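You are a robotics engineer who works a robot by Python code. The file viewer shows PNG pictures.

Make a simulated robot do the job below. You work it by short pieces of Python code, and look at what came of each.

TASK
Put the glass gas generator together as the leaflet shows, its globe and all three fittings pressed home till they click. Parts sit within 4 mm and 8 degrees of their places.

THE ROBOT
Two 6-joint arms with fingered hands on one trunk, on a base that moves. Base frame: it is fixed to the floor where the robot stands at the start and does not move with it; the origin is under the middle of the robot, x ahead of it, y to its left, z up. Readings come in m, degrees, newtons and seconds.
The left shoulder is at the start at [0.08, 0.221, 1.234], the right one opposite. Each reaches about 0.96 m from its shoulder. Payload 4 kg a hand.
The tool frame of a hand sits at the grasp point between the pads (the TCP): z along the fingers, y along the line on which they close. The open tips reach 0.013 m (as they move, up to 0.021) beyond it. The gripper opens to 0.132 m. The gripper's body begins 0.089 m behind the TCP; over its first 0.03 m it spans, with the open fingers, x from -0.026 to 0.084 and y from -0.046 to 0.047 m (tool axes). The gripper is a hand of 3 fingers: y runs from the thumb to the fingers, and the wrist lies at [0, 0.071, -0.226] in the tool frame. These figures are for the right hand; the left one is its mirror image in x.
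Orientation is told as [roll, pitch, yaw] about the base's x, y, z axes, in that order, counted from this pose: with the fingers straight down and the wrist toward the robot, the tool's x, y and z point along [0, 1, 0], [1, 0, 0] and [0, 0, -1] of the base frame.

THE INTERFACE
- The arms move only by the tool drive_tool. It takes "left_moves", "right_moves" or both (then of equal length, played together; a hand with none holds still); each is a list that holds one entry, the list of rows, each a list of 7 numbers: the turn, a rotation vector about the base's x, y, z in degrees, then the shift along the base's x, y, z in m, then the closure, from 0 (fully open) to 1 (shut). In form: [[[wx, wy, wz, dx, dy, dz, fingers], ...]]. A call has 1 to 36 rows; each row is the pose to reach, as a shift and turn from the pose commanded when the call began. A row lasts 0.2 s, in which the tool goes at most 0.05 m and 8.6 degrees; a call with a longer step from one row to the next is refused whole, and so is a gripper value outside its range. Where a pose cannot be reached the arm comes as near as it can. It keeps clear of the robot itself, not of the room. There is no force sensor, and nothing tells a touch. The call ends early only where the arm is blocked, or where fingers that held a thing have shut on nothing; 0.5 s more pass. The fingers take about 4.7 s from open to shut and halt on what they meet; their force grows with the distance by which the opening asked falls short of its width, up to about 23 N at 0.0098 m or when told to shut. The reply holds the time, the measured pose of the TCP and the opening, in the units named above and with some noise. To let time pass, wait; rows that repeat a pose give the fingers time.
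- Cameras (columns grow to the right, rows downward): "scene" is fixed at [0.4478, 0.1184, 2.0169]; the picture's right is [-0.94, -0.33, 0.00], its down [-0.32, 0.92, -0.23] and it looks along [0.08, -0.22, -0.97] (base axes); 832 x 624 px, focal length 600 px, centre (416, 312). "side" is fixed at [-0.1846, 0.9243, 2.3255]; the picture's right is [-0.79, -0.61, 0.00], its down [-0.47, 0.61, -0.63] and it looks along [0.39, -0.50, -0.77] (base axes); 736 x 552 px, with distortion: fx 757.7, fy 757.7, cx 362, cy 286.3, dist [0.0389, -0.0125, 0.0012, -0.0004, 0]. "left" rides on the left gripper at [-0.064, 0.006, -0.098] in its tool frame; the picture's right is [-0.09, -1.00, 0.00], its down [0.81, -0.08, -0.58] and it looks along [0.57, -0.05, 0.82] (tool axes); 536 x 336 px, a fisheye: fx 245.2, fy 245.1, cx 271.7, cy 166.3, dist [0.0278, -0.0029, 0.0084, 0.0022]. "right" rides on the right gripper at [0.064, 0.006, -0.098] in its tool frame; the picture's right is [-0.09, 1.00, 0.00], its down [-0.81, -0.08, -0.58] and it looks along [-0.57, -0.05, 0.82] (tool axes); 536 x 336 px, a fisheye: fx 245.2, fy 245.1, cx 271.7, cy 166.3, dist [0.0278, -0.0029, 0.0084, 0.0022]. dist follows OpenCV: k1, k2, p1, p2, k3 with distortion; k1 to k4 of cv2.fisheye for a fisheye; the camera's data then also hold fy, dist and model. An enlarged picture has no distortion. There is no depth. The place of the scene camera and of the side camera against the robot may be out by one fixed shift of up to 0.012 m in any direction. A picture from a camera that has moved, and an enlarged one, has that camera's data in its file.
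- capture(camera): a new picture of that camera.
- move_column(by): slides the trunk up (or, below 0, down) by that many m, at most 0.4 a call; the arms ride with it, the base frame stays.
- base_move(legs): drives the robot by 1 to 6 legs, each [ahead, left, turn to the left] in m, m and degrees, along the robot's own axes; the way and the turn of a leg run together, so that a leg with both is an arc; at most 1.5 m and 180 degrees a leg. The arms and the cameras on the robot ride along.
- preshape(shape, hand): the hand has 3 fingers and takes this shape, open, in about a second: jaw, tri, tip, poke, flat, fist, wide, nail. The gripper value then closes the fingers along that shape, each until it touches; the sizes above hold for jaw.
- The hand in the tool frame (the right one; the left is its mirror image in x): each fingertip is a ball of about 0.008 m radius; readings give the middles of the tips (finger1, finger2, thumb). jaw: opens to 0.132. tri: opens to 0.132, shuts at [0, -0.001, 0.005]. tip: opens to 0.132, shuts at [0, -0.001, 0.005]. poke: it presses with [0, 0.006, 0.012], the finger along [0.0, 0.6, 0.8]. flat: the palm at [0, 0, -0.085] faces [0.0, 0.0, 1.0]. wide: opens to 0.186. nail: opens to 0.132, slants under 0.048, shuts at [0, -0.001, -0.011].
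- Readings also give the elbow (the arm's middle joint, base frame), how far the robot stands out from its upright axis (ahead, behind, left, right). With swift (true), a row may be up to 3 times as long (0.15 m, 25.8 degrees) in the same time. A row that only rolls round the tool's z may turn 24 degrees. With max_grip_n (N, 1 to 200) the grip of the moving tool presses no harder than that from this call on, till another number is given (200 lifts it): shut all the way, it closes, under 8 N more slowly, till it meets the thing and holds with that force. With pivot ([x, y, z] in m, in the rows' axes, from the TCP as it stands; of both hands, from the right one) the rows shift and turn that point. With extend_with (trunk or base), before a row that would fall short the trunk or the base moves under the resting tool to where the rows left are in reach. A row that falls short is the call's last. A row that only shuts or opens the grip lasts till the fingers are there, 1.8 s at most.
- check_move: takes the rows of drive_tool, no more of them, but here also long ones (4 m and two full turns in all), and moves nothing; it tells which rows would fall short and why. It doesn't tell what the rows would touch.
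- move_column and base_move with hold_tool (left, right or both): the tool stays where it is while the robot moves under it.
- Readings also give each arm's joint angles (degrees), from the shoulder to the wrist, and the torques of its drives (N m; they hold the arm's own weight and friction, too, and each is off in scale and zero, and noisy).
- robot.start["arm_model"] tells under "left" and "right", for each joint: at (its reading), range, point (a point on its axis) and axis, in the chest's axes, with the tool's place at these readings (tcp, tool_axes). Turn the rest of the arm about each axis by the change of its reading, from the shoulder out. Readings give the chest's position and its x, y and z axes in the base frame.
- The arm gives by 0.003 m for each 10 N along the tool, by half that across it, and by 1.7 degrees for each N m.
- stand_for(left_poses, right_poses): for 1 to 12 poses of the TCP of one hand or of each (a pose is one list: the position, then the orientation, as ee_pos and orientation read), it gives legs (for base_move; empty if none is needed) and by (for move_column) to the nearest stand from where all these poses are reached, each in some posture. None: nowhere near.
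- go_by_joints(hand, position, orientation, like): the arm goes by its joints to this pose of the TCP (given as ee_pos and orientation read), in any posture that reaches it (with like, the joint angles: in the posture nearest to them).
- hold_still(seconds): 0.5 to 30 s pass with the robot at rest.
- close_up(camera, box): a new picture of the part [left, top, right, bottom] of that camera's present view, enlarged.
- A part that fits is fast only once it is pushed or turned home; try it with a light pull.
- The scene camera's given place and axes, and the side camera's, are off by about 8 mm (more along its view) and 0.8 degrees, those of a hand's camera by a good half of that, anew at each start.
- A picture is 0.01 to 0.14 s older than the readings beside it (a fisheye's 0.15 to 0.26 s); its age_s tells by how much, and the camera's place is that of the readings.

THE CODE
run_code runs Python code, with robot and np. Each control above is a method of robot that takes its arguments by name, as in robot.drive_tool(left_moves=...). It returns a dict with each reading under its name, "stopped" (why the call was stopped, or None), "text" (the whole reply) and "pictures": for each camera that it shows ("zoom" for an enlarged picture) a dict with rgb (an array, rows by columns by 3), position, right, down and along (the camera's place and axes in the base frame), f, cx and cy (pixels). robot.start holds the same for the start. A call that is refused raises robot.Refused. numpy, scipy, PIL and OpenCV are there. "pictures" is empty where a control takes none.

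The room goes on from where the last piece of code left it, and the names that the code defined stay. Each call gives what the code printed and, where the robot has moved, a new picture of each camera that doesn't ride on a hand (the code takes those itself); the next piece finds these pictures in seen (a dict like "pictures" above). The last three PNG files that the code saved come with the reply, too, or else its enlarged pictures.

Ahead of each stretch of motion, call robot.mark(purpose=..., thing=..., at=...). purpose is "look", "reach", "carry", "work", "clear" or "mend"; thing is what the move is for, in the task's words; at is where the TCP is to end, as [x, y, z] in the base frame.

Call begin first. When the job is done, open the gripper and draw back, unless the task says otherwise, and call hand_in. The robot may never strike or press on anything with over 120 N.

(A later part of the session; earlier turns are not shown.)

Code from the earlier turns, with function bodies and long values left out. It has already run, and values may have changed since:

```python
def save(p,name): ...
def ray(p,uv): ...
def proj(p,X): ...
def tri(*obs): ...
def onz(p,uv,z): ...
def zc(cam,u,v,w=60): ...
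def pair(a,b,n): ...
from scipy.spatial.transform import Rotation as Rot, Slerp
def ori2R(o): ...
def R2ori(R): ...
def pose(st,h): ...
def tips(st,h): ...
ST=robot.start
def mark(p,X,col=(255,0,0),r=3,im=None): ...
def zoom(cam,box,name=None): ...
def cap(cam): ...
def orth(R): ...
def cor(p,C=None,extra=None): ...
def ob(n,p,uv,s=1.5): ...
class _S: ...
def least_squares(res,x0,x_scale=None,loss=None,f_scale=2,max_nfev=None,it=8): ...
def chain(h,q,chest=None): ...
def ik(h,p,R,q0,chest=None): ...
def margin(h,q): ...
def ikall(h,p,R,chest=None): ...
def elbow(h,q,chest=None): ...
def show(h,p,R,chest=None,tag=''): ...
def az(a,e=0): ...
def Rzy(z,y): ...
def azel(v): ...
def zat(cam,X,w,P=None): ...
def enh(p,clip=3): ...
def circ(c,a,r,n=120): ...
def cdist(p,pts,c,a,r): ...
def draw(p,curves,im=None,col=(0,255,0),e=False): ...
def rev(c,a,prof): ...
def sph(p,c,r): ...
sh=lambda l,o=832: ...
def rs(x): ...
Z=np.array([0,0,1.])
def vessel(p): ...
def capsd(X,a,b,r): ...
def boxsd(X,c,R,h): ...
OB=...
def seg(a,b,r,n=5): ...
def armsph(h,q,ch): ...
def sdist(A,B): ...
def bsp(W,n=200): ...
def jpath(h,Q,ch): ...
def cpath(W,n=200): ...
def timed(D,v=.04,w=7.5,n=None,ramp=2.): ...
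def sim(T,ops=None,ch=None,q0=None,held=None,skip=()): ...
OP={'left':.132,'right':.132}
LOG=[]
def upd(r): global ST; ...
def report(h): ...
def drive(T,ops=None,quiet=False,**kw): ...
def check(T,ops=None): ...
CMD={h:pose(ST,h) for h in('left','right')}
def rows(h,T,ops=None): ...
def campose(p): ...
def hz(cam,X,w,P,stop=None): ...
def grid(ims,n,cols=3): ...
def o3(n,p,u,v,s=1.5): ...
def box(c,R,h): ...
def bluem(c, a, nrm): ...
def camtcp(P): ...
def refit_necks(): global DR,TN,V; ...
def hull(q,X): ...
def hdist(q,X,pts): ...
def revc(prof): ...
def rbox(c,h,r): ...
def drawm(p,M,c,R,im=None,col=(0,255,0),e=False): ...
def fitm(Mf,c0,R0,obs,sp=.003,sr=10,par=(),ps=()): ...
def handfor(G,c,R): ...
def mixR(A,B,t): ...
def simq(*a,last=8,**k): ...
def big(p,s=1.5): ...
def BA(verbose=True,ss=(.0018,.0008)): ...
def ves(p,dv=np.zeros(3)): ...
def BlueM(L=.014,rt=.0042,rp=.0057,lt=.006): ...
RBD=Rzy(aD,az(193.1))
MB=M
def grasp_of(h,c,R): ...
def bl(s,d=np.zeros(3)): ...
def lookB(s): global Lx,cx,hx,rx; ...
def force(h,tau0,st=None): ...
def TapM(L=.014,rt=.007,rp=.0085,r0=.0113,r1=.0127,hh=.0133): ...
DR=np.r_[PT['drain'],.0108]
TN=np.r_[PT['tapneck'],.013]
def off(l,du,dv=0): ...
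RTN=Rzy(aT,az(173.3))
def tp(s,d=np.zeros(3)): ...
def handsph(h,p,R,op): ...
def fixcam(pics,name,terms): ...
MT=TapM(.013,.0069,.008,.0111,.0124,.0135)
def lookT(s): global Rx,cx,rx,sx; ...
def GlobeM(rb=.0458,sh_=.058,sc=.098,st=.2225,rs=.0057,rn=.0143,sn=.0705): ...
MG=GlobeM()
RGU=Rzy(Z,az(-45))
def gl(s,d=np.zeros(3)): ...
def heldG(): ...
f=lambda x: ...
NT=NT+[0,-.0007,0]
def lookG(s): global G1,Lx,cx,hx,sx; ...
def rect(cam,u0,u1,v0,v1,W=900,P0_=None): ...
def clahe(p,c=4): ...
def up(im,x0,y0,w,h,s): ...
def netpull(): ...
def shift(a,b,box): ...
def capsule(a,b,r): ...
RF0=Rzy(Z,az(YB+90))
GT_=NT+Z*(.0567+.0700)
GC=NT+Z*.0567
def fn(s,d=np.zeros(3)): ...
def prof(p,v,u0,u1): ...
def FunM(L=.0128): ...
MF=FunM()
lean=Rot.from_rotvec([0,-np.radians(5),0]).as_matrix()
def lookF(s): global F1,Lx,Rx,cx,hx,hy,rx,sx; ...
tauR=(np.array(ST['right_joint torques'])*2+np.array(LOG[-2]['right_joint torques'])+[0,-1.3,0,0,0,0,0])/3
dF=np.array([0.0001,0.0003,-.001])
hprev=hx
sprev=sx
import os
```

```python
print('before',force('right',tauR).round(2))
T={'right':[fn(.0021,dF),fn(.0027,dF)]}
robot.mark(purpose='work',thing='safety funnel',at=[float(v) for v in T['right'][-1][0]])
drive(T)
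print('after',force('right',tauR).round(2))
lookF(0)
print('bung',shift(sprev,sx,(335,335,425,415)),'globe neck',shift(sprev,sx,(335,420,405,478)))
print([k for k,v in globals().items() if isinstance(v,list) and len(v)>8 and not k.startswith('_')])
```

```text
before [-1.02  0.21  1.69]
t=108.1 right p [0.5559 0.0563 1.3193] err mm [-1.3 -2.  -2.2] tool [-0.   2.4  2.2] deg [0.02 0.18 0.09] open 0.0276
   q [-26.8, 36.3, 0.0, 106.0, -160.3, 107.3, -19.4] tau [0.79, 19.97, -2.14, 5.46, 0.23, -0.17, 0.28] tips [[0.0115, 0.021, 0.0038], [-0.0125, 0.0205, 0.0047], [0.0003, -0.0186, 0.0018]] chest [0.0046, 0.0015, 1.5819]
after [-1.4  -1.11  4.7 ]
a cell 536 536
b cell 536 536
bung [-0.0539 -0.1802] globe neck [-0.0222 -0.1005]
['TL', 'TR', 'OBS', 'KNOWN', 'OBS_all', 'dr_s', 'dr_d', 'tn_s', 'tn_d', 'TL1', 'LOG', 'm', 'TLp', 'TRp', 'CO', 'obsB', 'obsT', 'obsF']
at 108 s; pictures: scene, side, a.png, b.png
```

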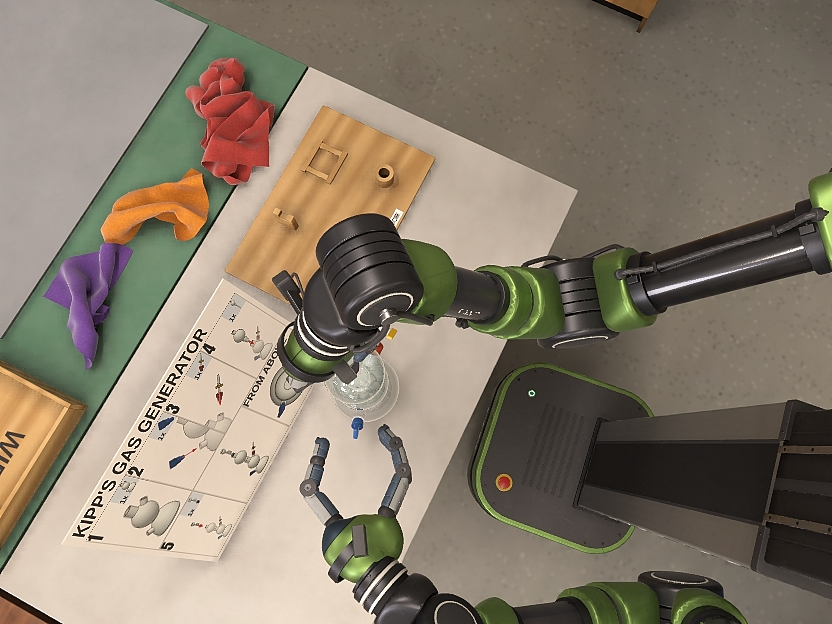

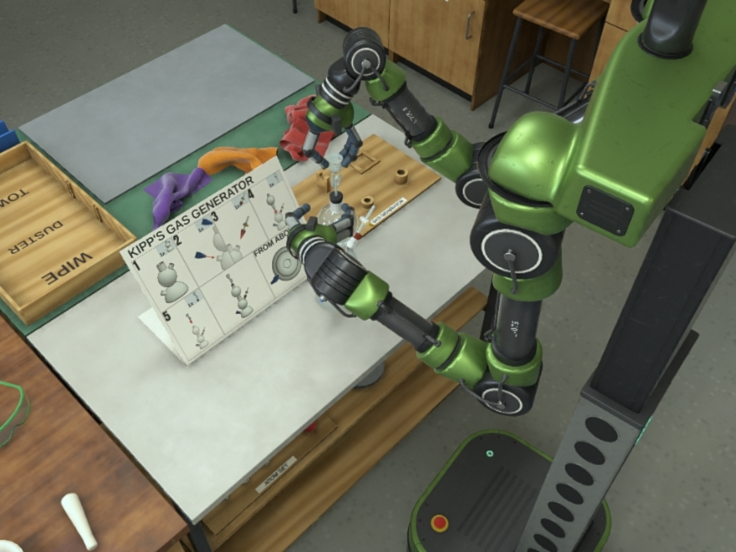

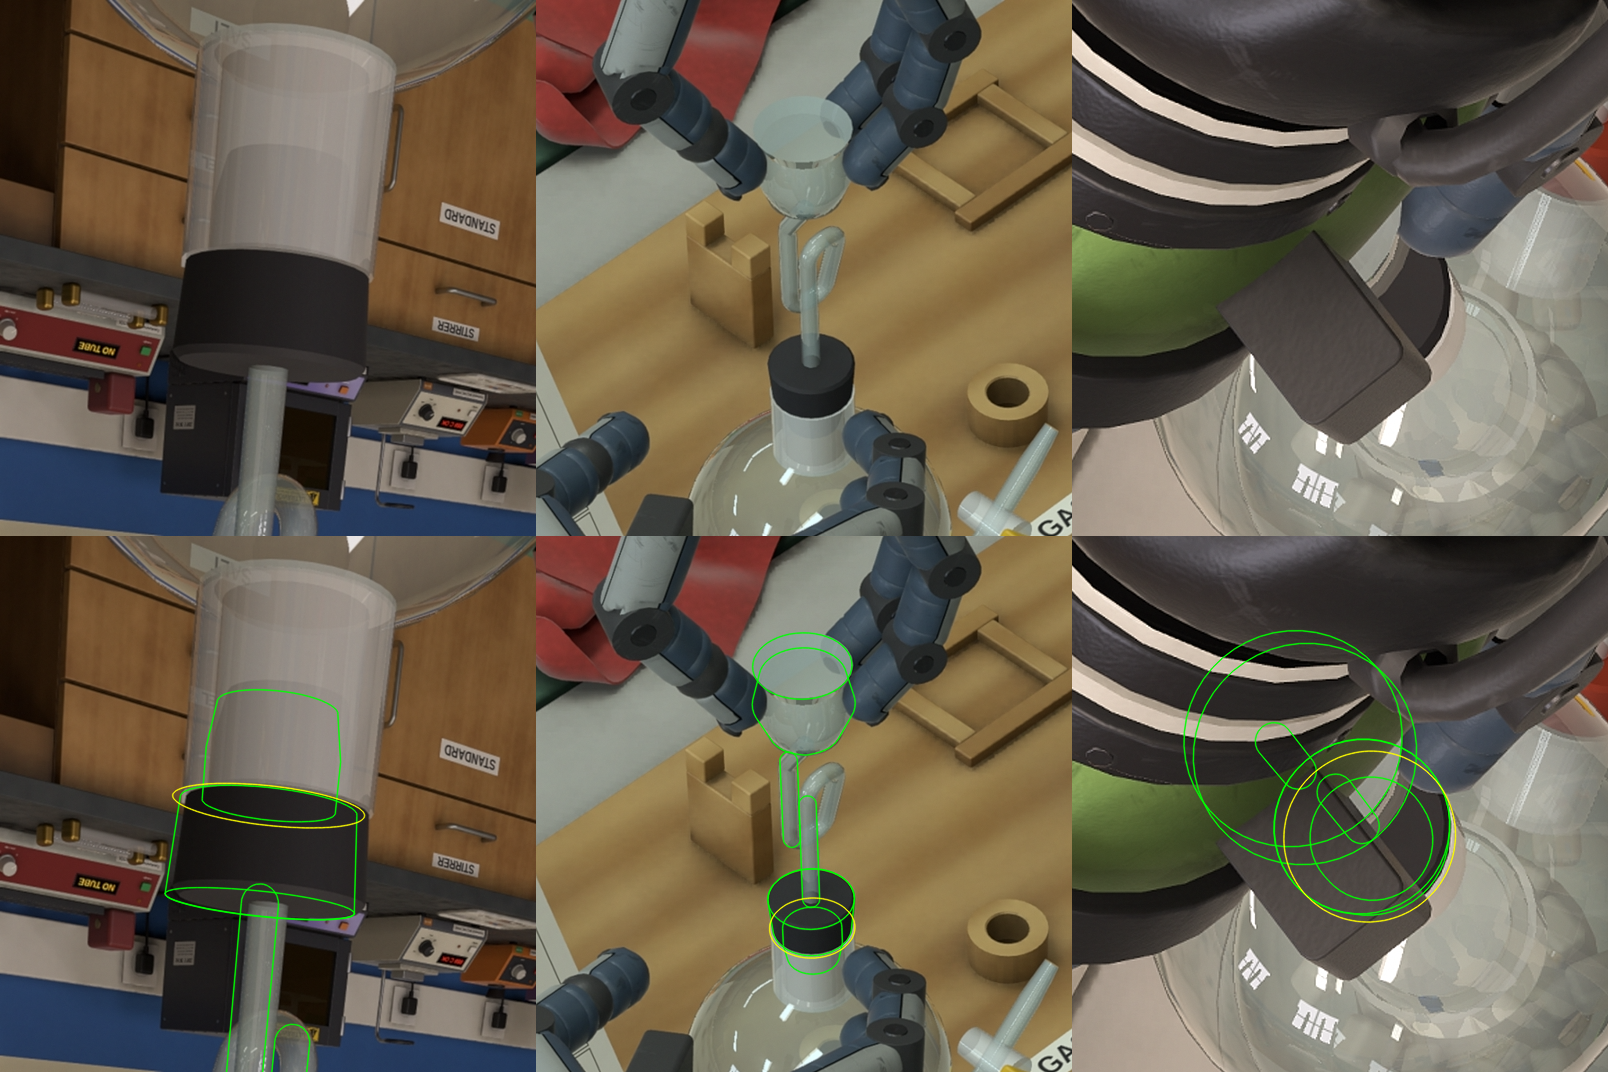

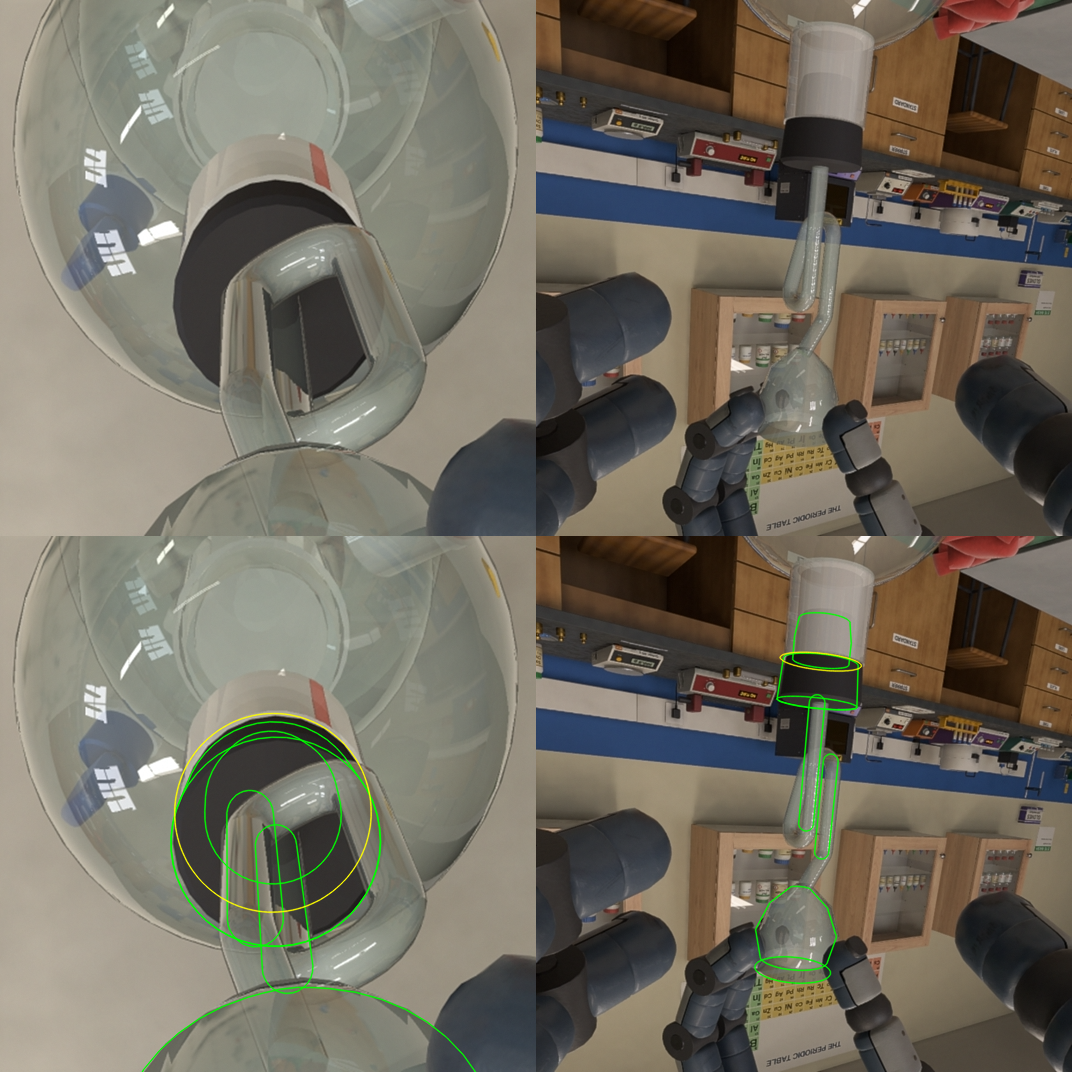

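```python
print(len(LOG), type(LOG[0]), LOG[0].keys() if isinstance(LOG[0],dict) else [type(x) for x in LOG[0]])
try:
    for s in LOG:
        if isinstance(s,dict): print(s['time'], np.round(s['left_ee_pos'],4), s['left_opening'], np.round(s['left_joint torques'],1), '|', np.round(s['right_ee_pos'],4), s['right_opening'], np.round(s['right_joint torques'],1))
except Exception as e: print(e)
print(OB.keys()); print(Rot.from_matrix(lean).as_rotvec(degrees=True))
```

```text
44 <class 'dict'> dict_keys(['stopped', 'text', 'time', 'left_ee_pos', 'left_orientation', 'left_opening', 'left_shape', 'left_fingertips', 'left_joint angles', 'left_joint torques', 'left_elbow', 'right_ee_pos', 'right_orientation', 'right_opening', 'right_shape', 'right_fingertips', 'right_joint angles', 'right_joint torques', 'right_elbow', 'trunk travel left (down, up)', 'robot x, y, heading', 'stands out', 'chest position', 'chest axes'])
2.5 [0.2821 0.4276 0.8736] 0.1317 [-0.4  1.1 -0.3  7.5 -0.4  0.   0.1] | [ 0.2609 -0.2177  1.4618] 0.1317 [ 0.7 15.7 -2.  -4.7  0.1 -0.3  0.2]
9.6 [ 0.6921 -0.1194  1.0049] 0.0395 [ 0.  23.7 -0.4  7.8 -0.2  0.4 -0.1] | [ 0.2606 -0.2199  1.4637] 0.1317 [ 1.1 15.6 -1.7 -4.3  0.2 -0.3  0.1]
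11.1 [ 0.6925 -0.1202  0.9552] 0.0194 [-0.3 23.6 -0.2  8.  -0.3  0.5  0. ] | [ 0.2606 -0.2199  1.4637] 0.1317 [ 1.  15.5 -2.  -4.7  0.1 -0.3  0.1]
12.8 [ 0.6922 -0.1204  0.9533] 0.0049 [-0.3 24.4 -0.3  7.8 -0.4  0.6  0. ] | [ 0.2606 -0.2199  1.4637] 0.1317 [ 1.3 15.3 -1.8 -4.5  0.1 -0.3  0.1]
14.3 [ 0.6924 -0.1209  1.0042] 0.0051 [-0.3 24.9 -0.2  7.7 -0.3  0.4 -0. ] | [ 0.2607 -0.2199  1.4637] 0.1317 [ 1.3 15.6 -1.6 -4.9  0.2 -0.3  0.1]
21.3 [0.5297 0.1676 1.0105] 0.0045 [-0.6 11.5 -0.4  7.3  0.5  0.6  0.2] | [0.5519 0.0537 1.0132] 0.1317 [ 1.3  8.2 -1.9  6.3  1.   0.1  0.1]
26.8 [0.5297 0.1677 1.0105] 0.0045 [-0.4 11.1 -0.2  7.1  0.6  0.6  0.1] | [0.5527 0.0529 1.0108] 0.0822 [ 1.4  8.6 -2.1  6.   1.  -0.1 -0. ]
27.8 [0.5296 0.1679 1.0105] 0.0045 [-0.3 11.2 -0.2  7.1  0.6  0.6  0.1] | [0.5525 0.0533 1.0108] 0.0794 [ 1.7  8.4 -1.8  6.6  1.  -0.3  0. ]
29.5 [0.5352 0.1457 0.9881] 0.0045 [-0.6 10.1 -0.3  7.2  0.5  0.6  0.1] | [0.5525 0.0532 1.0108] 0.0795 [ 2.   9.2 -1.7  6.1  1.  -0.3 -0. ]
30.9 [0.5372 0.1371 0.9809] 0.0055 [-3.6  7.8 -0.3  5.3  0.7  0.2  0.2] | [0.5526 0.0526 1.0109] 0.0794 [ 0.5  8.8 -2.1  6.4  1.4  0.3 -0.2]
31.7 [0.5369 0.1376 0.9814] 0.0055 [ 1.2 11.2 -0.2  8.7  0.7  0.7  0.2] | [0.5528 0.0525 1.0108] 0.0795 [ 1.1  8.1 -1.8  6.4  1.  -0.4  0.1]
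33.0 [0.5367 0.1394 0.9839] 0.0248 [-0.3 10.2 -0.4  7.4  0.5  0.6  0.2] | [0.5527 0.0527 1.0109] 0.1036 [ 1.2  8.3 -1.9  6.4  1.  -0.   0. ]
37.5 [0.5554 0.0572 1.0733] 0.064 [-0.7  7.8 -0.1  7.3  0.3  1.   0.2] | [ 0.68   -0.2192  1.0005] 0.0519 [ 1.  18.9 -1.5  5.9  0.6 -0.   0.1]
39.6 [0.5525 0.0599 1.0716] 0.036 [-0.9  6.9 -0.2  8.   0.7  0.6  0.2] | [ 0.6816 -0.2185  0.9354] 0.0325 [ 1.2 18.5 -1.9  5.9  0.7  0.1  0.1]
41.9 [0.5523 0.0599 1.0717] 0.0356 [-0.8  7.2 -0.4  8.1  0.8  0.7  0.2] | [ 0.6829 -0.2201  0.9386] 0.0208 [-1.2 18.  -1.7  5.6  1.2  0.2  0.3]
43.8 [0.5522 0.06   1.0717] 0.0356 [-0.6  7.  -0.3  8.1  0.6  0.8  0.2] | [ 0.6823 -0.2142  0.9821] 0.019 [ 0.3 18.9 -1.8  5.5  0.7  0.1  0.1]
47.1 [0.5522 0.06   1.0717] 0.0356 [-0.6  7.1 -0.2  8.1  0.6  0.8  0.2] | [ 0.5459 -0.0258  1.0898] 0.0201 [ 0.3 12.2 -1.7  5.   0.9 -0.4  0. ]
48.3 [0.5522 0.06   1.0717] 0.0356 [-0.7  7.2 -0.3  7.9  0.5  0.8  0.2] | [ 0.5478 -0.0131  1.0758] 0.0201 [ 0.4 11.8 -2.1  5.2  0.9 -0.4  0.1]
50.1 [0.552  0.0597 1.0717] 0.0358 [-2.1  7.4 -0.3  8.   1.2  0.5  0.3] | [ 0.5502 -0.0035  1.0662] 0.0212 [-2.8  8.9 -1.8  2.9  0.4 -0.   0.1]
51.3 [0.5521 0.0599 1.0717] 0.0357 [ 0.4  7.2 -0.3  7.7  0.3  1.   0.1] | [ 0.5483 -0.0047  1.0667] 0.0204 [ 2.  13.8 -1.8  7.1  1.8 -0.7  0.2]
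52.6 [0.5521 0.0596 1.0717] 0.0357 [-0.   7.8 -0.4  8.   0.4  1.   0.2] | [ 0.5491 -0.006   1.0696] 0.044 [ 1.  12.3 -2.   4.8  1.  -0.3  0.2]
58.4 [0.552  0.0595 1.0717] 0.0357 [-0.7  7.5 -0.4  8.   0.6  1.   0.3] | [ 0.7928 -0.3442  0.9587] 0.1189 [ 1.  22.  -1.9  6.4  0.5 -0.1  0.3]
61.0 [0.5521 0.0595 1.0717] 0.0357 [-0.7  7.  -0.3  8.   0.5  1.   0.3] | [ 0.7927 -0.3436  0.9588] 0.0833 [ 1.3 22.8 -1.6  6.3  0.5 -0.   0.3]
62.5 [0.5521 0.0595 1.0717] 0.0357 [-0.8  7.3 -0.3  8.   0.6  0.9  0.2] | [ 0.7928 -0.3429  1.0016] 0.0833 [ 1.2 24.5 -1.6  7.4  0.7 -0.2  0.4]
68.8 [0.552  0.0597 1.0717] 0.0351 [ 0.2  7.5 -0.4  7.8  0.2  1.   0.2] | [0.5532 0.0526 1.3303] 0.0831 [ 1.1 15.9 -1.6  2.9  0.6 -1.1 -0.2]
71.8 [0.552  0.0597 1.0717] 0.0351 [ 0.1  7.7 -0.2  7.7  0.3  1.   0.2] | [0.5526 0.054  1.1826] 0.0831 [ 0.9 11.6 -1.8  5.4  0.9 -0.9 -0.2]
74.1 [0.5519 0.0598 1.0727] 0.0351 [-0.2  7.9 -0.2  7.9  0.7  0.8  0.2] | [0.5509 0.0533 1.1431] 0.083 [ 0.3  6.3 -1.8  1.6  0.2  0.5  0.6]
75.0 [0.552  0.0599 1.0727] 0.0351 [ 0.   7.  -0.1  7.9  0.4  0.9  0.2] | [0.552  0.0535 1.1441] 0.083 [-0.2 12.5 -1.8  6.6  1.5 -1.  -0.3]
75.7 [0.552  0.06   1.0727] 0.0351 [ 0.   7.8 -0.4  7.6  0.4  0.9  0.2] | [0.5517 0.053  1.1485] 0.083 [ 1.1 11.6 -2.   5.9  1.2 -0.7 -0.1]
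77.2 [0.552  0.06   1.0727] 0.0351 [ 0.   7.3 -0.4  7.8  0.4  1.   0.2] | [0.5516 0.0537 1.1833] 0.083 [ 1.3 12.6 -2.1  5.7  1.1 -0.8 -0.1]
79.5 [0.5518 0.06   1.0727] 0.0351 [-0.2  7.7 -0.4  7.9  0.8  0.9  0.2] | [0.5513 0.0539 1.1432] 0.083 [ 0.2  3.  -2.2 -0.8 -0.5  1.6  1.2]
80.7 [0.5519 0.0601 1.0727] 0.0351 [-0.5  8.  -0.2  7.8  0.7  0.9  0.2] | [0.5518 0.0542 1.1494] 0.083 [ 0.8 12.1 -2.   5.7  1.3 -0.8 -0.1]
82.2 [0.5519 0.0601 1.0727] 0.035 [-0.1  7.6 -0.4  7.9  0.4  1.   0.2] | [0.5518 0.0551 1.1833] 0.0825 [ 1.1 12.5 -2.   4.9  1.  -0.8 -0.1]
84.6 [0.5517 0.0601 1.0727] 0.035 [-0.8  7.9 -0.2  7.9  0.8  0.9  0.3] | [0.551  0.0547 1.1422] 0.0826 [ 0.9  2.9 -1.7 -1.  -0.6  1.8  1.2]
85.9 [0.5521 0.0602 1.0727] 0.035 [-0.2  7.  -0.3  8.2  0.5  0.9  0.2] | [0.552  0.0537 1.1453] 0.0826 [ 0.1 12.1 -2.2  6.9  1.4 -1.3 -0.3]
88.3 [0.552  0.0601 1.0728] 0.0578 [-0.2  7.2 -0.2  7.5  0.4  0.9  0.2] | [0.5532 0.0538 1.141 ] 0.1042 [ 1.3 10.4 -1.8  5.   0.8 -0.5 -0.1]
93.5 [0.5058 0.1434 1.1031] 0.0596 [ 0.1  5.9 -0.2  7.4  0.6  0.7  0.1] | [ 0.6659 -0.3484  1.049 ] 0.0512 [ 1.3 19.1 -2.   5.1  0.6 -0.1  0.1]
96.2 [0.5058 0.1434 1.1032] 0.0596 [-0.4  5.6 -0.3  7.3  0.6  0.8  0.2] | [ 0.6665 -0.3462  1.0479] 0.0279 [ 1.1 19.  -1.9  5.8  0.8 -0.2  0.1]
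98.8 [0.5055 0.1439 1.2797] 0.0596 [-0.4  5.9 -0.3  7.1  0.5  0.8  0.2] | [ 0.6664 -0.3456  1.2248] 0.0279 [ 0.9 18.8 -1.8  5.   0.6 -0.2  0.1]
103.3 [0.5072 0.1451 1.2801] 0.0596 [-0.2  5.5 -0.3  7.5  0.5  0.8  0.2] | [0.558  0.0569 1.3468] 0.0279 [ 1.2 17.8 -2.2  4.4  0.3 -0.4  0.1]
104.8 [0.5072 0.1452 1.2801] 0.0596 [-0.2  5.7 -0.3  7.2  0.6  0.8  0.2] | [0.5562 0.0563 1.3285] 0.0277 [ 1.  16.9 -1.4  4.6  0.4 -0.3  0.1]
106.5 [0.5067 0.1448 1.2802] 0.0596 [-0.4  6.2 -0.3  7.1  0.5  0.8  0.2] | [0.556  0.0581 1.3196] 0.0279 [ 1.2 11.2 -1.9  0.9  0.3  0.7  0.2]
107.6 [0.5075 0.145  1.2802] 0.0596 [-0.2  5.1 -0.3  7.6  0.6  0.7  0.1] | [0.5559 0.0564 1.3191] 0.0278 [ 0.4 17.6 -1.9  5.1  0.4 -0.2  0.2]
108.1 [0.5074 0.1452 1.2802] 0.0596 [-0.1  5.3 -0.3  7.3  0.6  0.8  0.2] | [0.5559 0.0563 1.3193] 0.0276 [ 0.8 20.  -2.1  5.5  0.2 -0.2  0.3]
dict_keys(['table', 'board', 'leaflet', 'vessel', 'tap', 'funnel', 'globe', 'blue'])
[ 0. -5.  0.]
at 108 s; pictures: none, as the robot has not moved
```

```python
def _cyl(c,z0,z1,r):
    def f(X):
        X=np.atleast_2d(X);dr=np.linalg.norm(X[:,:2]-c[:2],axis=1)-r;dz=np.maximum(z0-X[:,2],X[:,2]-z1)
        return np.where((dr>0)&(dz>0),np.hypot(dr,dz),np.maximum(dr,dz))
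    return f
OB['funnel']=_cyl(np.array([.5555,.055]),1.213,1.327,.017)
pN,RN=fn(-.0002,dF);xt=RN[:,0]
WR=[(pN,RN),(pN+xt*.012+Z*.018,RN),(pN+xt*.05+Z*.028,RN),(np.array([.62,-.06,1.345]),mixR(RN,lean@RN,.6)),(np.array([.62,-.14,1.33]),lean@RN)]
TRo=timed(cpath(WR),v=.03,ramp=2.5)
pL,RL=CMD['left'];TLo=timed(cpath([(pL,RL),(pL+np.array([-.008,.04,0]),RL),(pL+np.array([-.012,.06,0]),RL),(pL+np.array([-.015,.09,0]),RL)]),n=len(TRo))
To={'right':TRo,'left':TLo}
sim(To,{'right':.065,'left':.06});check(To,{'right':.065,'left':.06});
```

```text
0 l [0.508 0.146 1.279] [  17  -12  133   45  -57 -140] m14 funnel 75 | r [0.56  0.057 1.323] [ -27   37  105 -160  107  -20] m4 funnel 12 | arms 69
 1 l [0.506 0.153 1.279] [  19  -12  132   46  -58 -141] m15 funnel 81 | r [0.57  0.05  1.333] [ -25   39  104 -160  108  -20] m4 funnel 12 | arms 90
 2 l [0.504 0.163 1.279] [  21  -11  132   48  -60 -143] m15 funnel 90 | r [0.586 0.032 1.341] [ -23   40  102 -158  108  -22] m6 funnel 27 | arms 124
 3 l [0.502 0.173 1.279] [  23  -11  132   50  -61 -144] m15 funnel 98 | r [0.599 0.009 1.344] [ -20   41  102 -157  109  -24] m6 funnel 41 | arms 158
 4 l [0.5   0.183 1.279] [  25  -11  132   51  -62 -145] m15 funnel 107 | r [ 0.607 -0.016  1.345] [ -17   40  103 -155  109  -26] m6 funnel 57 | arms 192
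 5 l [0.499 0.193 1.279] [  27  -10  131   53  -64 -146] m16 funnel 116 | r [ 0.613 -0.042  1.343] [ -14   40  104 -154  110  -28] m5 funnel 75 | arms 226
 6 l [0.497 0.203 1.279] [  29  -10  131   54  -65 -148] m16 funnel 125 | r [ 0.617 -0.067  1.341] [ -11   39  105 -152  110  -30] m5 funnel 95 | arms 257
 7 l [0.495 0.213 1.279] [  30   -9  130   56  -66 -149] m17 funnel 134 | r [ 0.619 -0.093  1.338] [  -8   38  106 -150  110  -32] m5 funnel 116 | arms 287
 8 l [0.494 0.223 1.279] [  32   -9  130   57  -68 -149] m17 funnel 143 | r [ 0.62  -0.119  1.334] [  -5   37  107 -149  111  -34] m4 funnel 137 | arms 317
 9 l [0.493 0.231 1.279] [  34   -8  129   58  -69 -150] m18 funnel 150 | r [ 0.62  -0.135  1.331] [  -4   36  107 -148  111  -35] m4 funnel 148 | arms 336
10 l [0.493 0.233 1.279] [  34   -8  129   58  -69 -150] m18 funnel 152 | r [ 0.62 -0.14  1.33] [  -3   36  108 -147  111  -36] m4 funnel 152 | arms 340
every row is in reach
left fingertips at the last pose, as now bent (base frame): [[0.459, 0.214, 1.267], [0.462, 0.208, 1.291], [0.528, 0.248, 1.279]]
right fingertips at the last pose, as now bent (base frame): [[0.618, -0.165, 1.328], [0.598, -0.152, 1.326], [0.629, -0.125, 1.329]]
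at 108 s; pictures: scene, side
```

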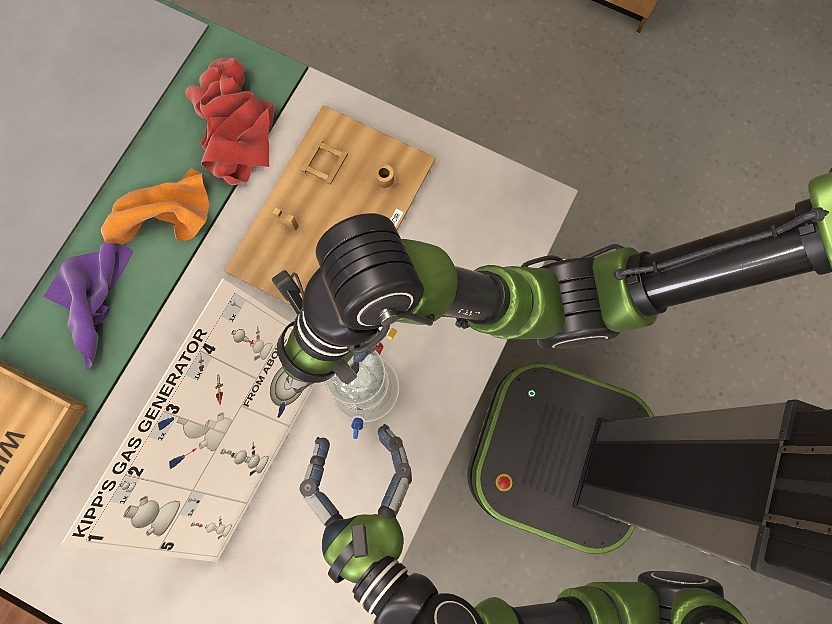

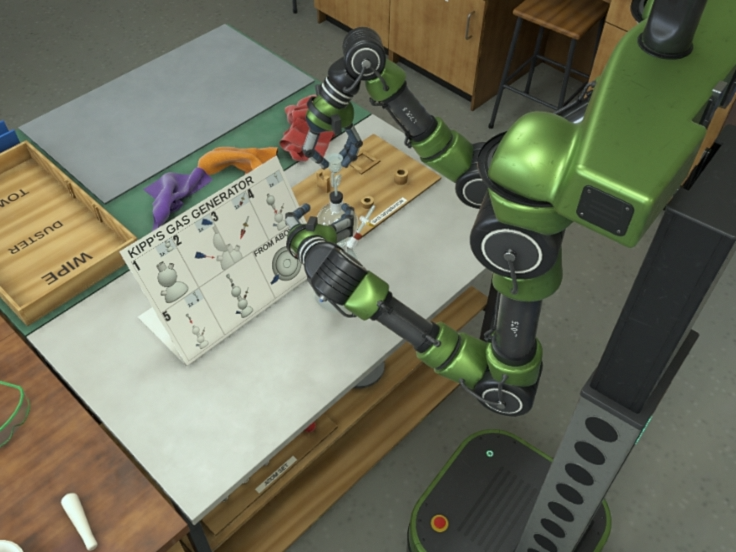

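```python
robot.mark(purpose='clear',thing='safety funnel',at=[float(v) for v in TRo[-1][0]])
r=drive({'right':[fn(.001,dF),(pN,RN),(pN,RN)]},{'right':[.015,.015,.065]})
print(r['stopped'],force('right',tauR).round(2))
if ST['right_opening']>.058 and not r['stopped']:
    r=drive(To,{'right':np.linspace(.067,.10,len(TRo)),'left':.06});print(r['stopped'])
    s1=zat('side',GT_+Z*.05,58);print('bung',shift(sprev,s1,(335,335,425,415)),'globe neck',shift(sprev,s1,(335,420,405,478)))
    A=np.array([.555,.054,1.11])
    sA=zat('side',A,120);cA=zat('scene',A,80);lA=cap('left');rA=cap('right')
    from PIL import Image
    Image.fromarray(sA['rgb']).save('a.png');Image.fromarray(cA['rgb']).save('b.png');Image.fromarray(np.hstack([lA['rgb'],rA['rgb']])).save('c.png')
```

```text
t=109.8 right p [0.5545 0.0568 1.3197] err mm [-2.7 -1.5  1.1] tool [-1.5  2.8 -1. ] deg [-0.01  0.31  0.08] open 0.0635
   q [-26.9, 36.3, 0.0, 105.8, -160.5, 107.2, -19.4] tau [1.16, 17.4, -2.37, 4.13, 0.28, -0.29, 0.15] tips [[0.0121, 0.0391, 0.0047], [-0.0124, 0.0405, 0.0047], [0.0003, -0.041, 0.004]] chest [0.0046, 0.0011, 1.5826]
None [ 0.08 -0.07 -0.13]
t=113.3 right p [ 0.6176 -0.1418  1.3309] err mm [-2.4 -1.8  0.9] tool [-1.   2.8 -1. ] deg [0.17 0.13 0.03] open 0.0983
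   q [-2.8, 36.1, 0.0, 108.2, -146.9, 111.3, -35.3] tau [0.98, 17.38, -1.92, 4.2, 0.32, -0.24, 0.11] tips [[0.012, 0.0563, 0.005], [-0.012, 0.0565, 0.0046], [0.0001, -0.059, 0.0039]] chest [0.0041, 0.0011, 1.5831]
t=113.3 left p [0.4912 0.2333 1.2804] err mm [-1.9  0.2  1. ] tool [ 0.6  1.6 -1.3] deg [ 0.13  0.18 -0.2 ] open 0.0596
   q [34.4, -7.7, 0.0, 129.3, 58.3, -69.7, -150.0] tau [-0.58, 6.47, -0.25, 7.51, 0.61, 0.75, 0.2] tips [[-0.0127, 0.0378, 0.0062], [0.012, 0.0386, 0.0048], [0.0002, -0.039, 0.0037]] chest [0.0041, 0.0011, 1.5831]
None
bung [-0.0979 -0.0925] globe neck [-0.0917  0.0106]
at 113 s; pictures: scene, side, a.png, b.png, c.png
```

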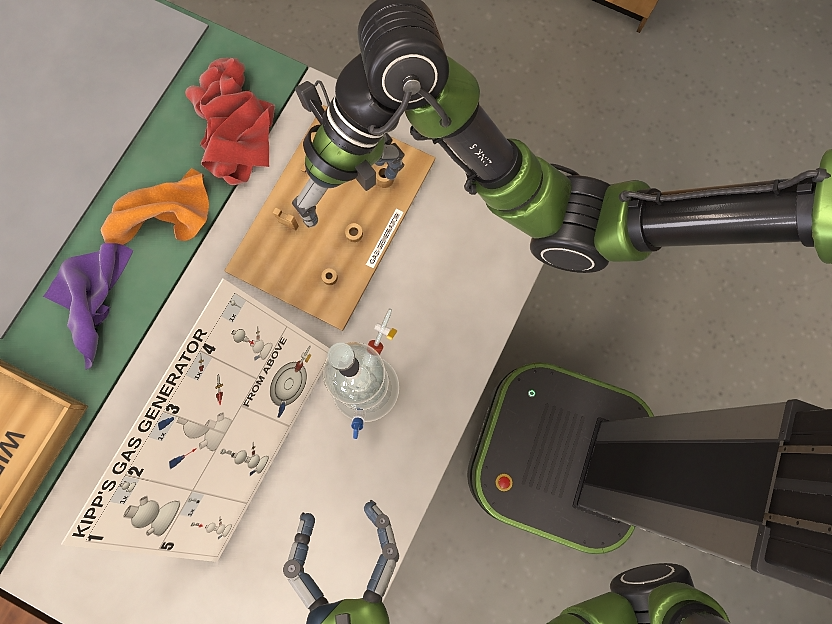

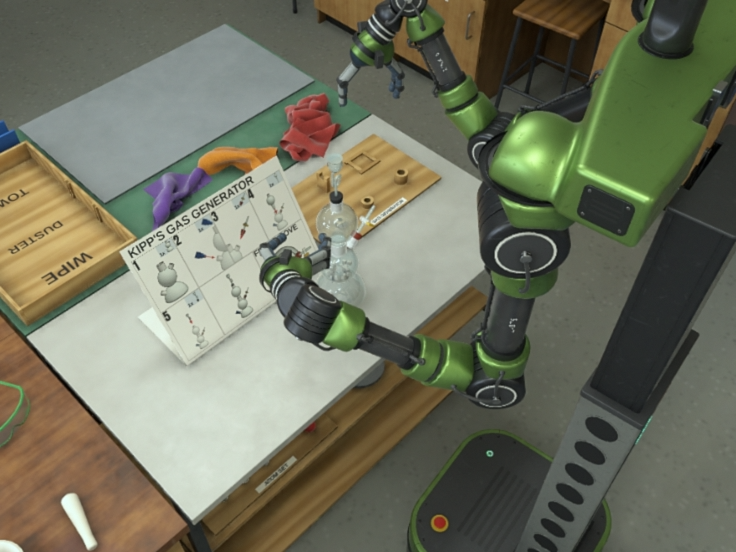

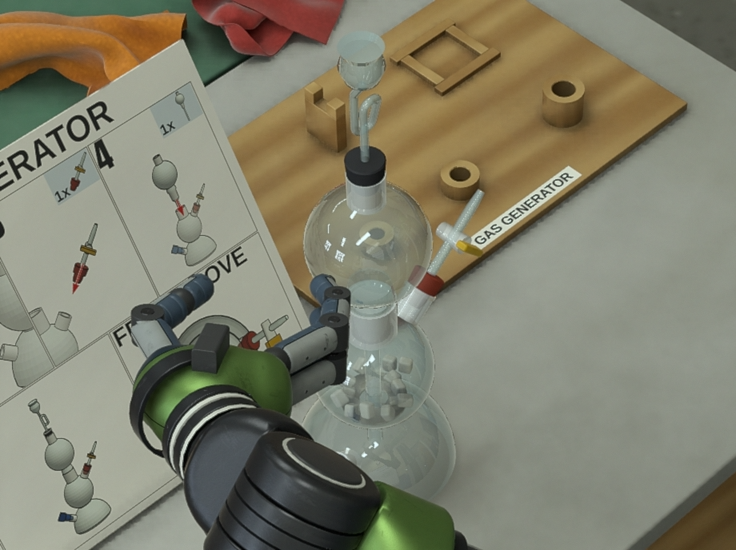

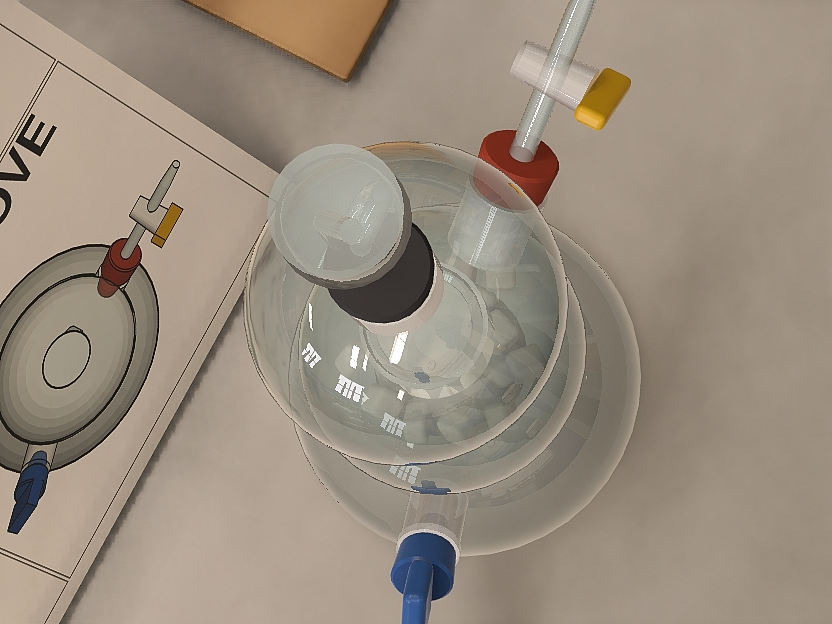

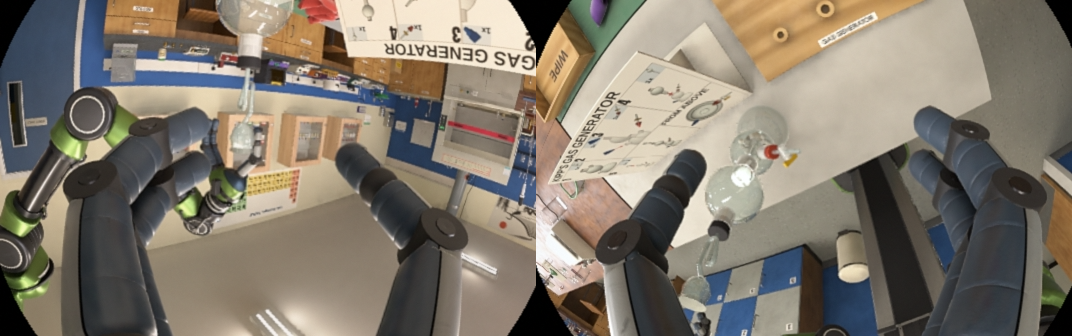

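```python
pb=zat('scene',DR[:3],45);pt=zat('side',TN[:3]+Z*.015,55);pg=zat('side',np.array(NT)+Z*.02,58);pf=zat('side',GT_+Z*.05,58)
ps=((pb,150,44,(MB,DR[:3],RBD)),(pt,100,0,(MT,TN[:3],RTN)),(pg,100,0,(MG,GC,RGU)),(pf,100,0,(MF,GT_,RF0)))
grid([p['rgb'][v:v+536,o:o+536] for p,o,v,m_ in ps]+[drawm(p,*m_)[v:v+536,o:o+536] for p,o,v,m_ in ps],'a',4)
Image.fromarray(np.hstack([robot.start['pictures']['scene']['rgb'],seen['scene']['rgb']])).save('b.png')
lf=robot.close_up(camera='side',box=[160,268,270,356])['pictures']['zoom']
Image.fromarray(lf['rgb']).save('c.png')
```

```text
a cell 536 536
at 113 s; pictures: b.png, c.png
```

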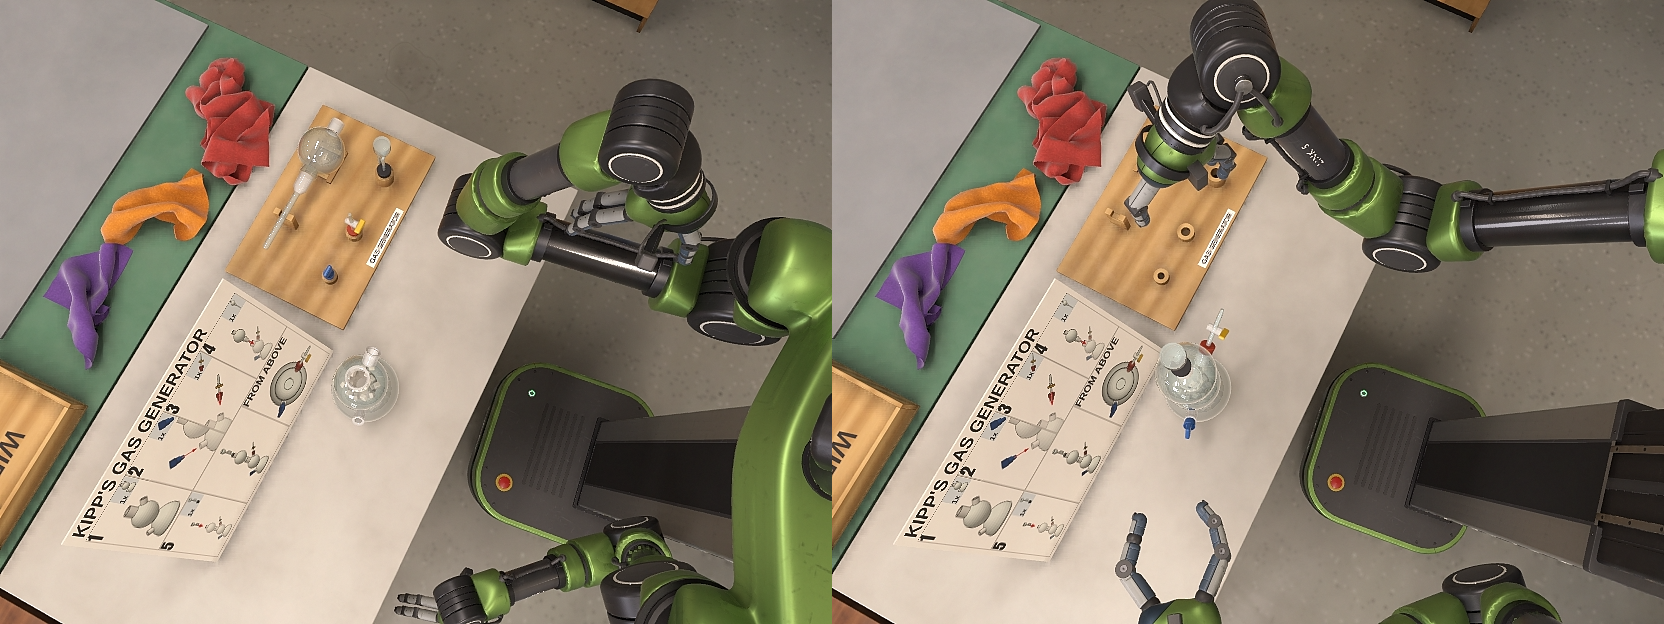

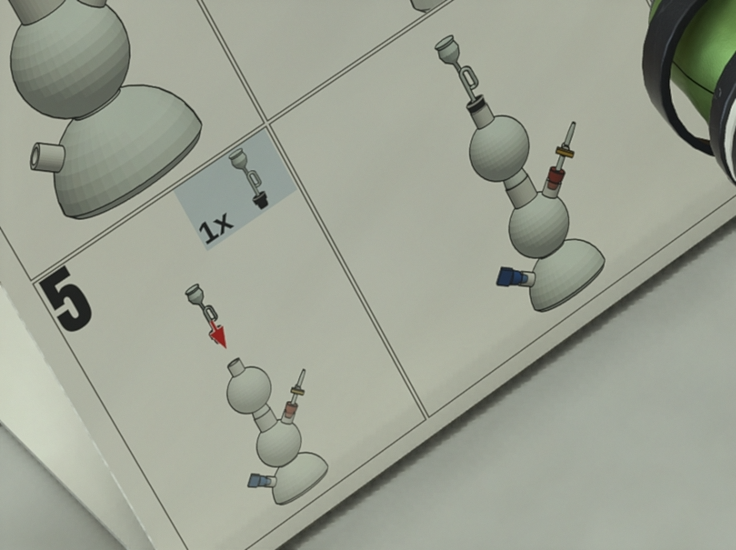

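```python
grid([p['rgb'][v:v+536,o:o+536] for p,o,v,m_ in ps],'a',2);grid([drawm(p,*m_)[v:v+536,o:o+536] for p,o,v,m_ in ps],'b',2)
```

```text
a cell 536 536
b cell 536 536
at 113 s; pictures: a.png, b.png
```

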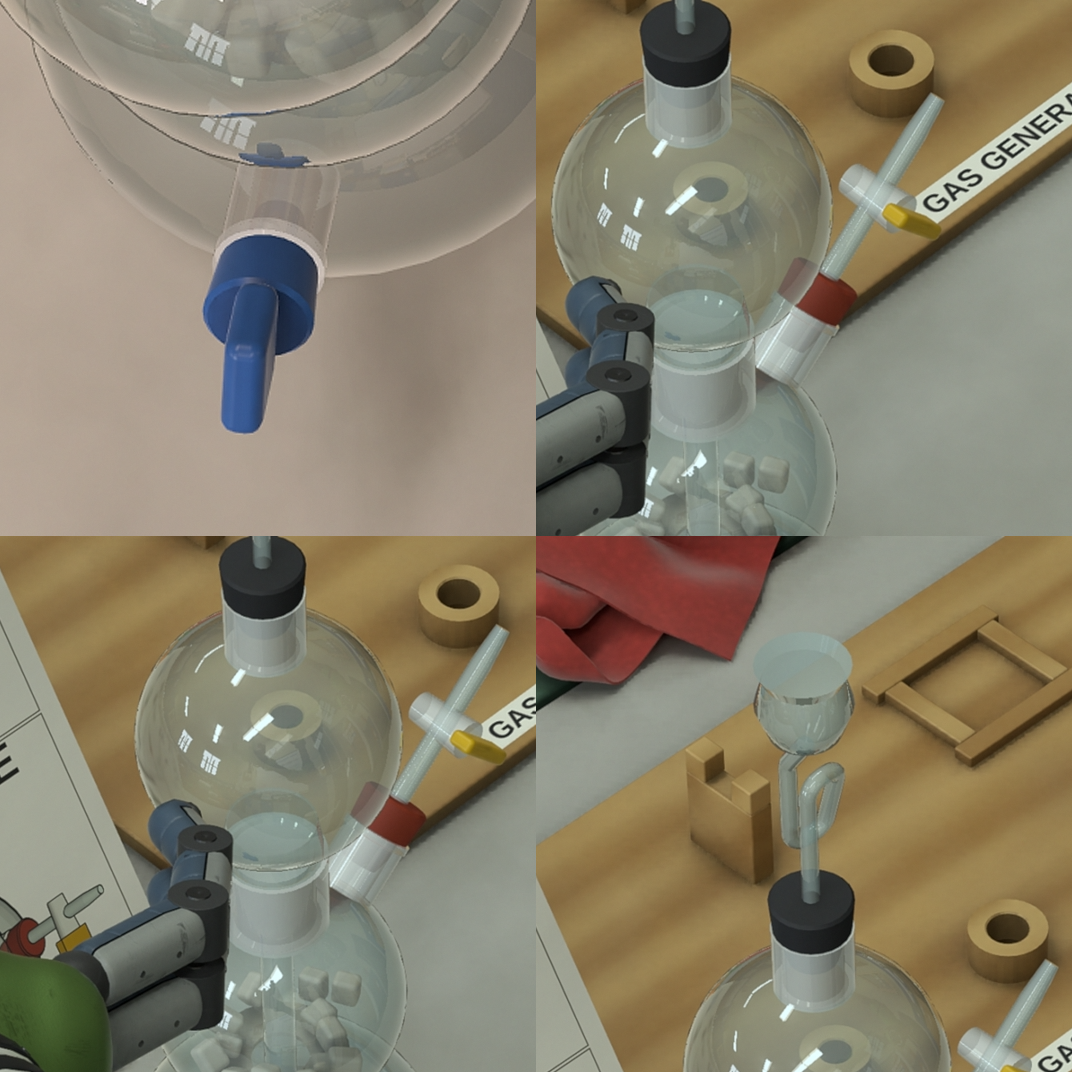

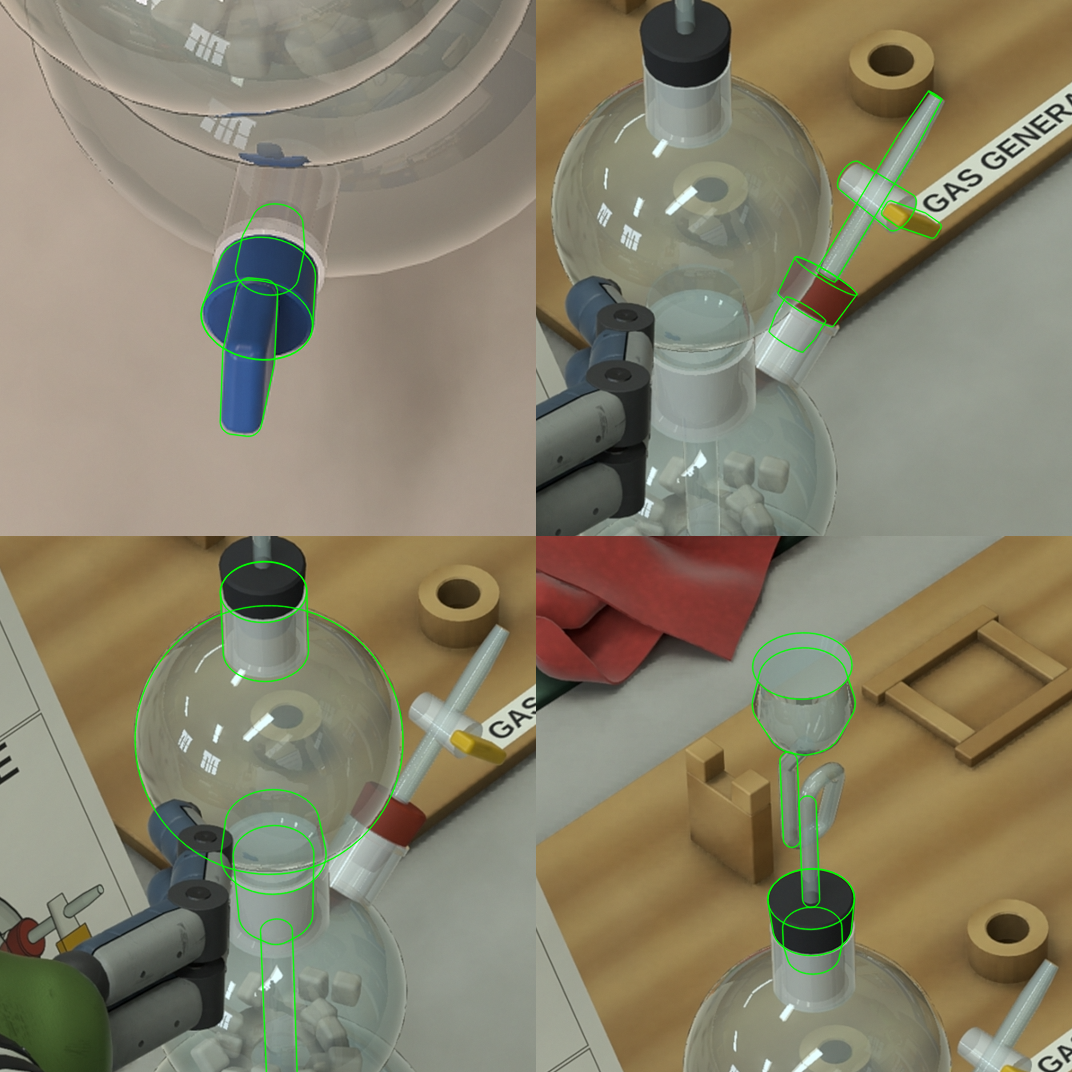

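Request:
hand_in()

```text
Handed in.
```

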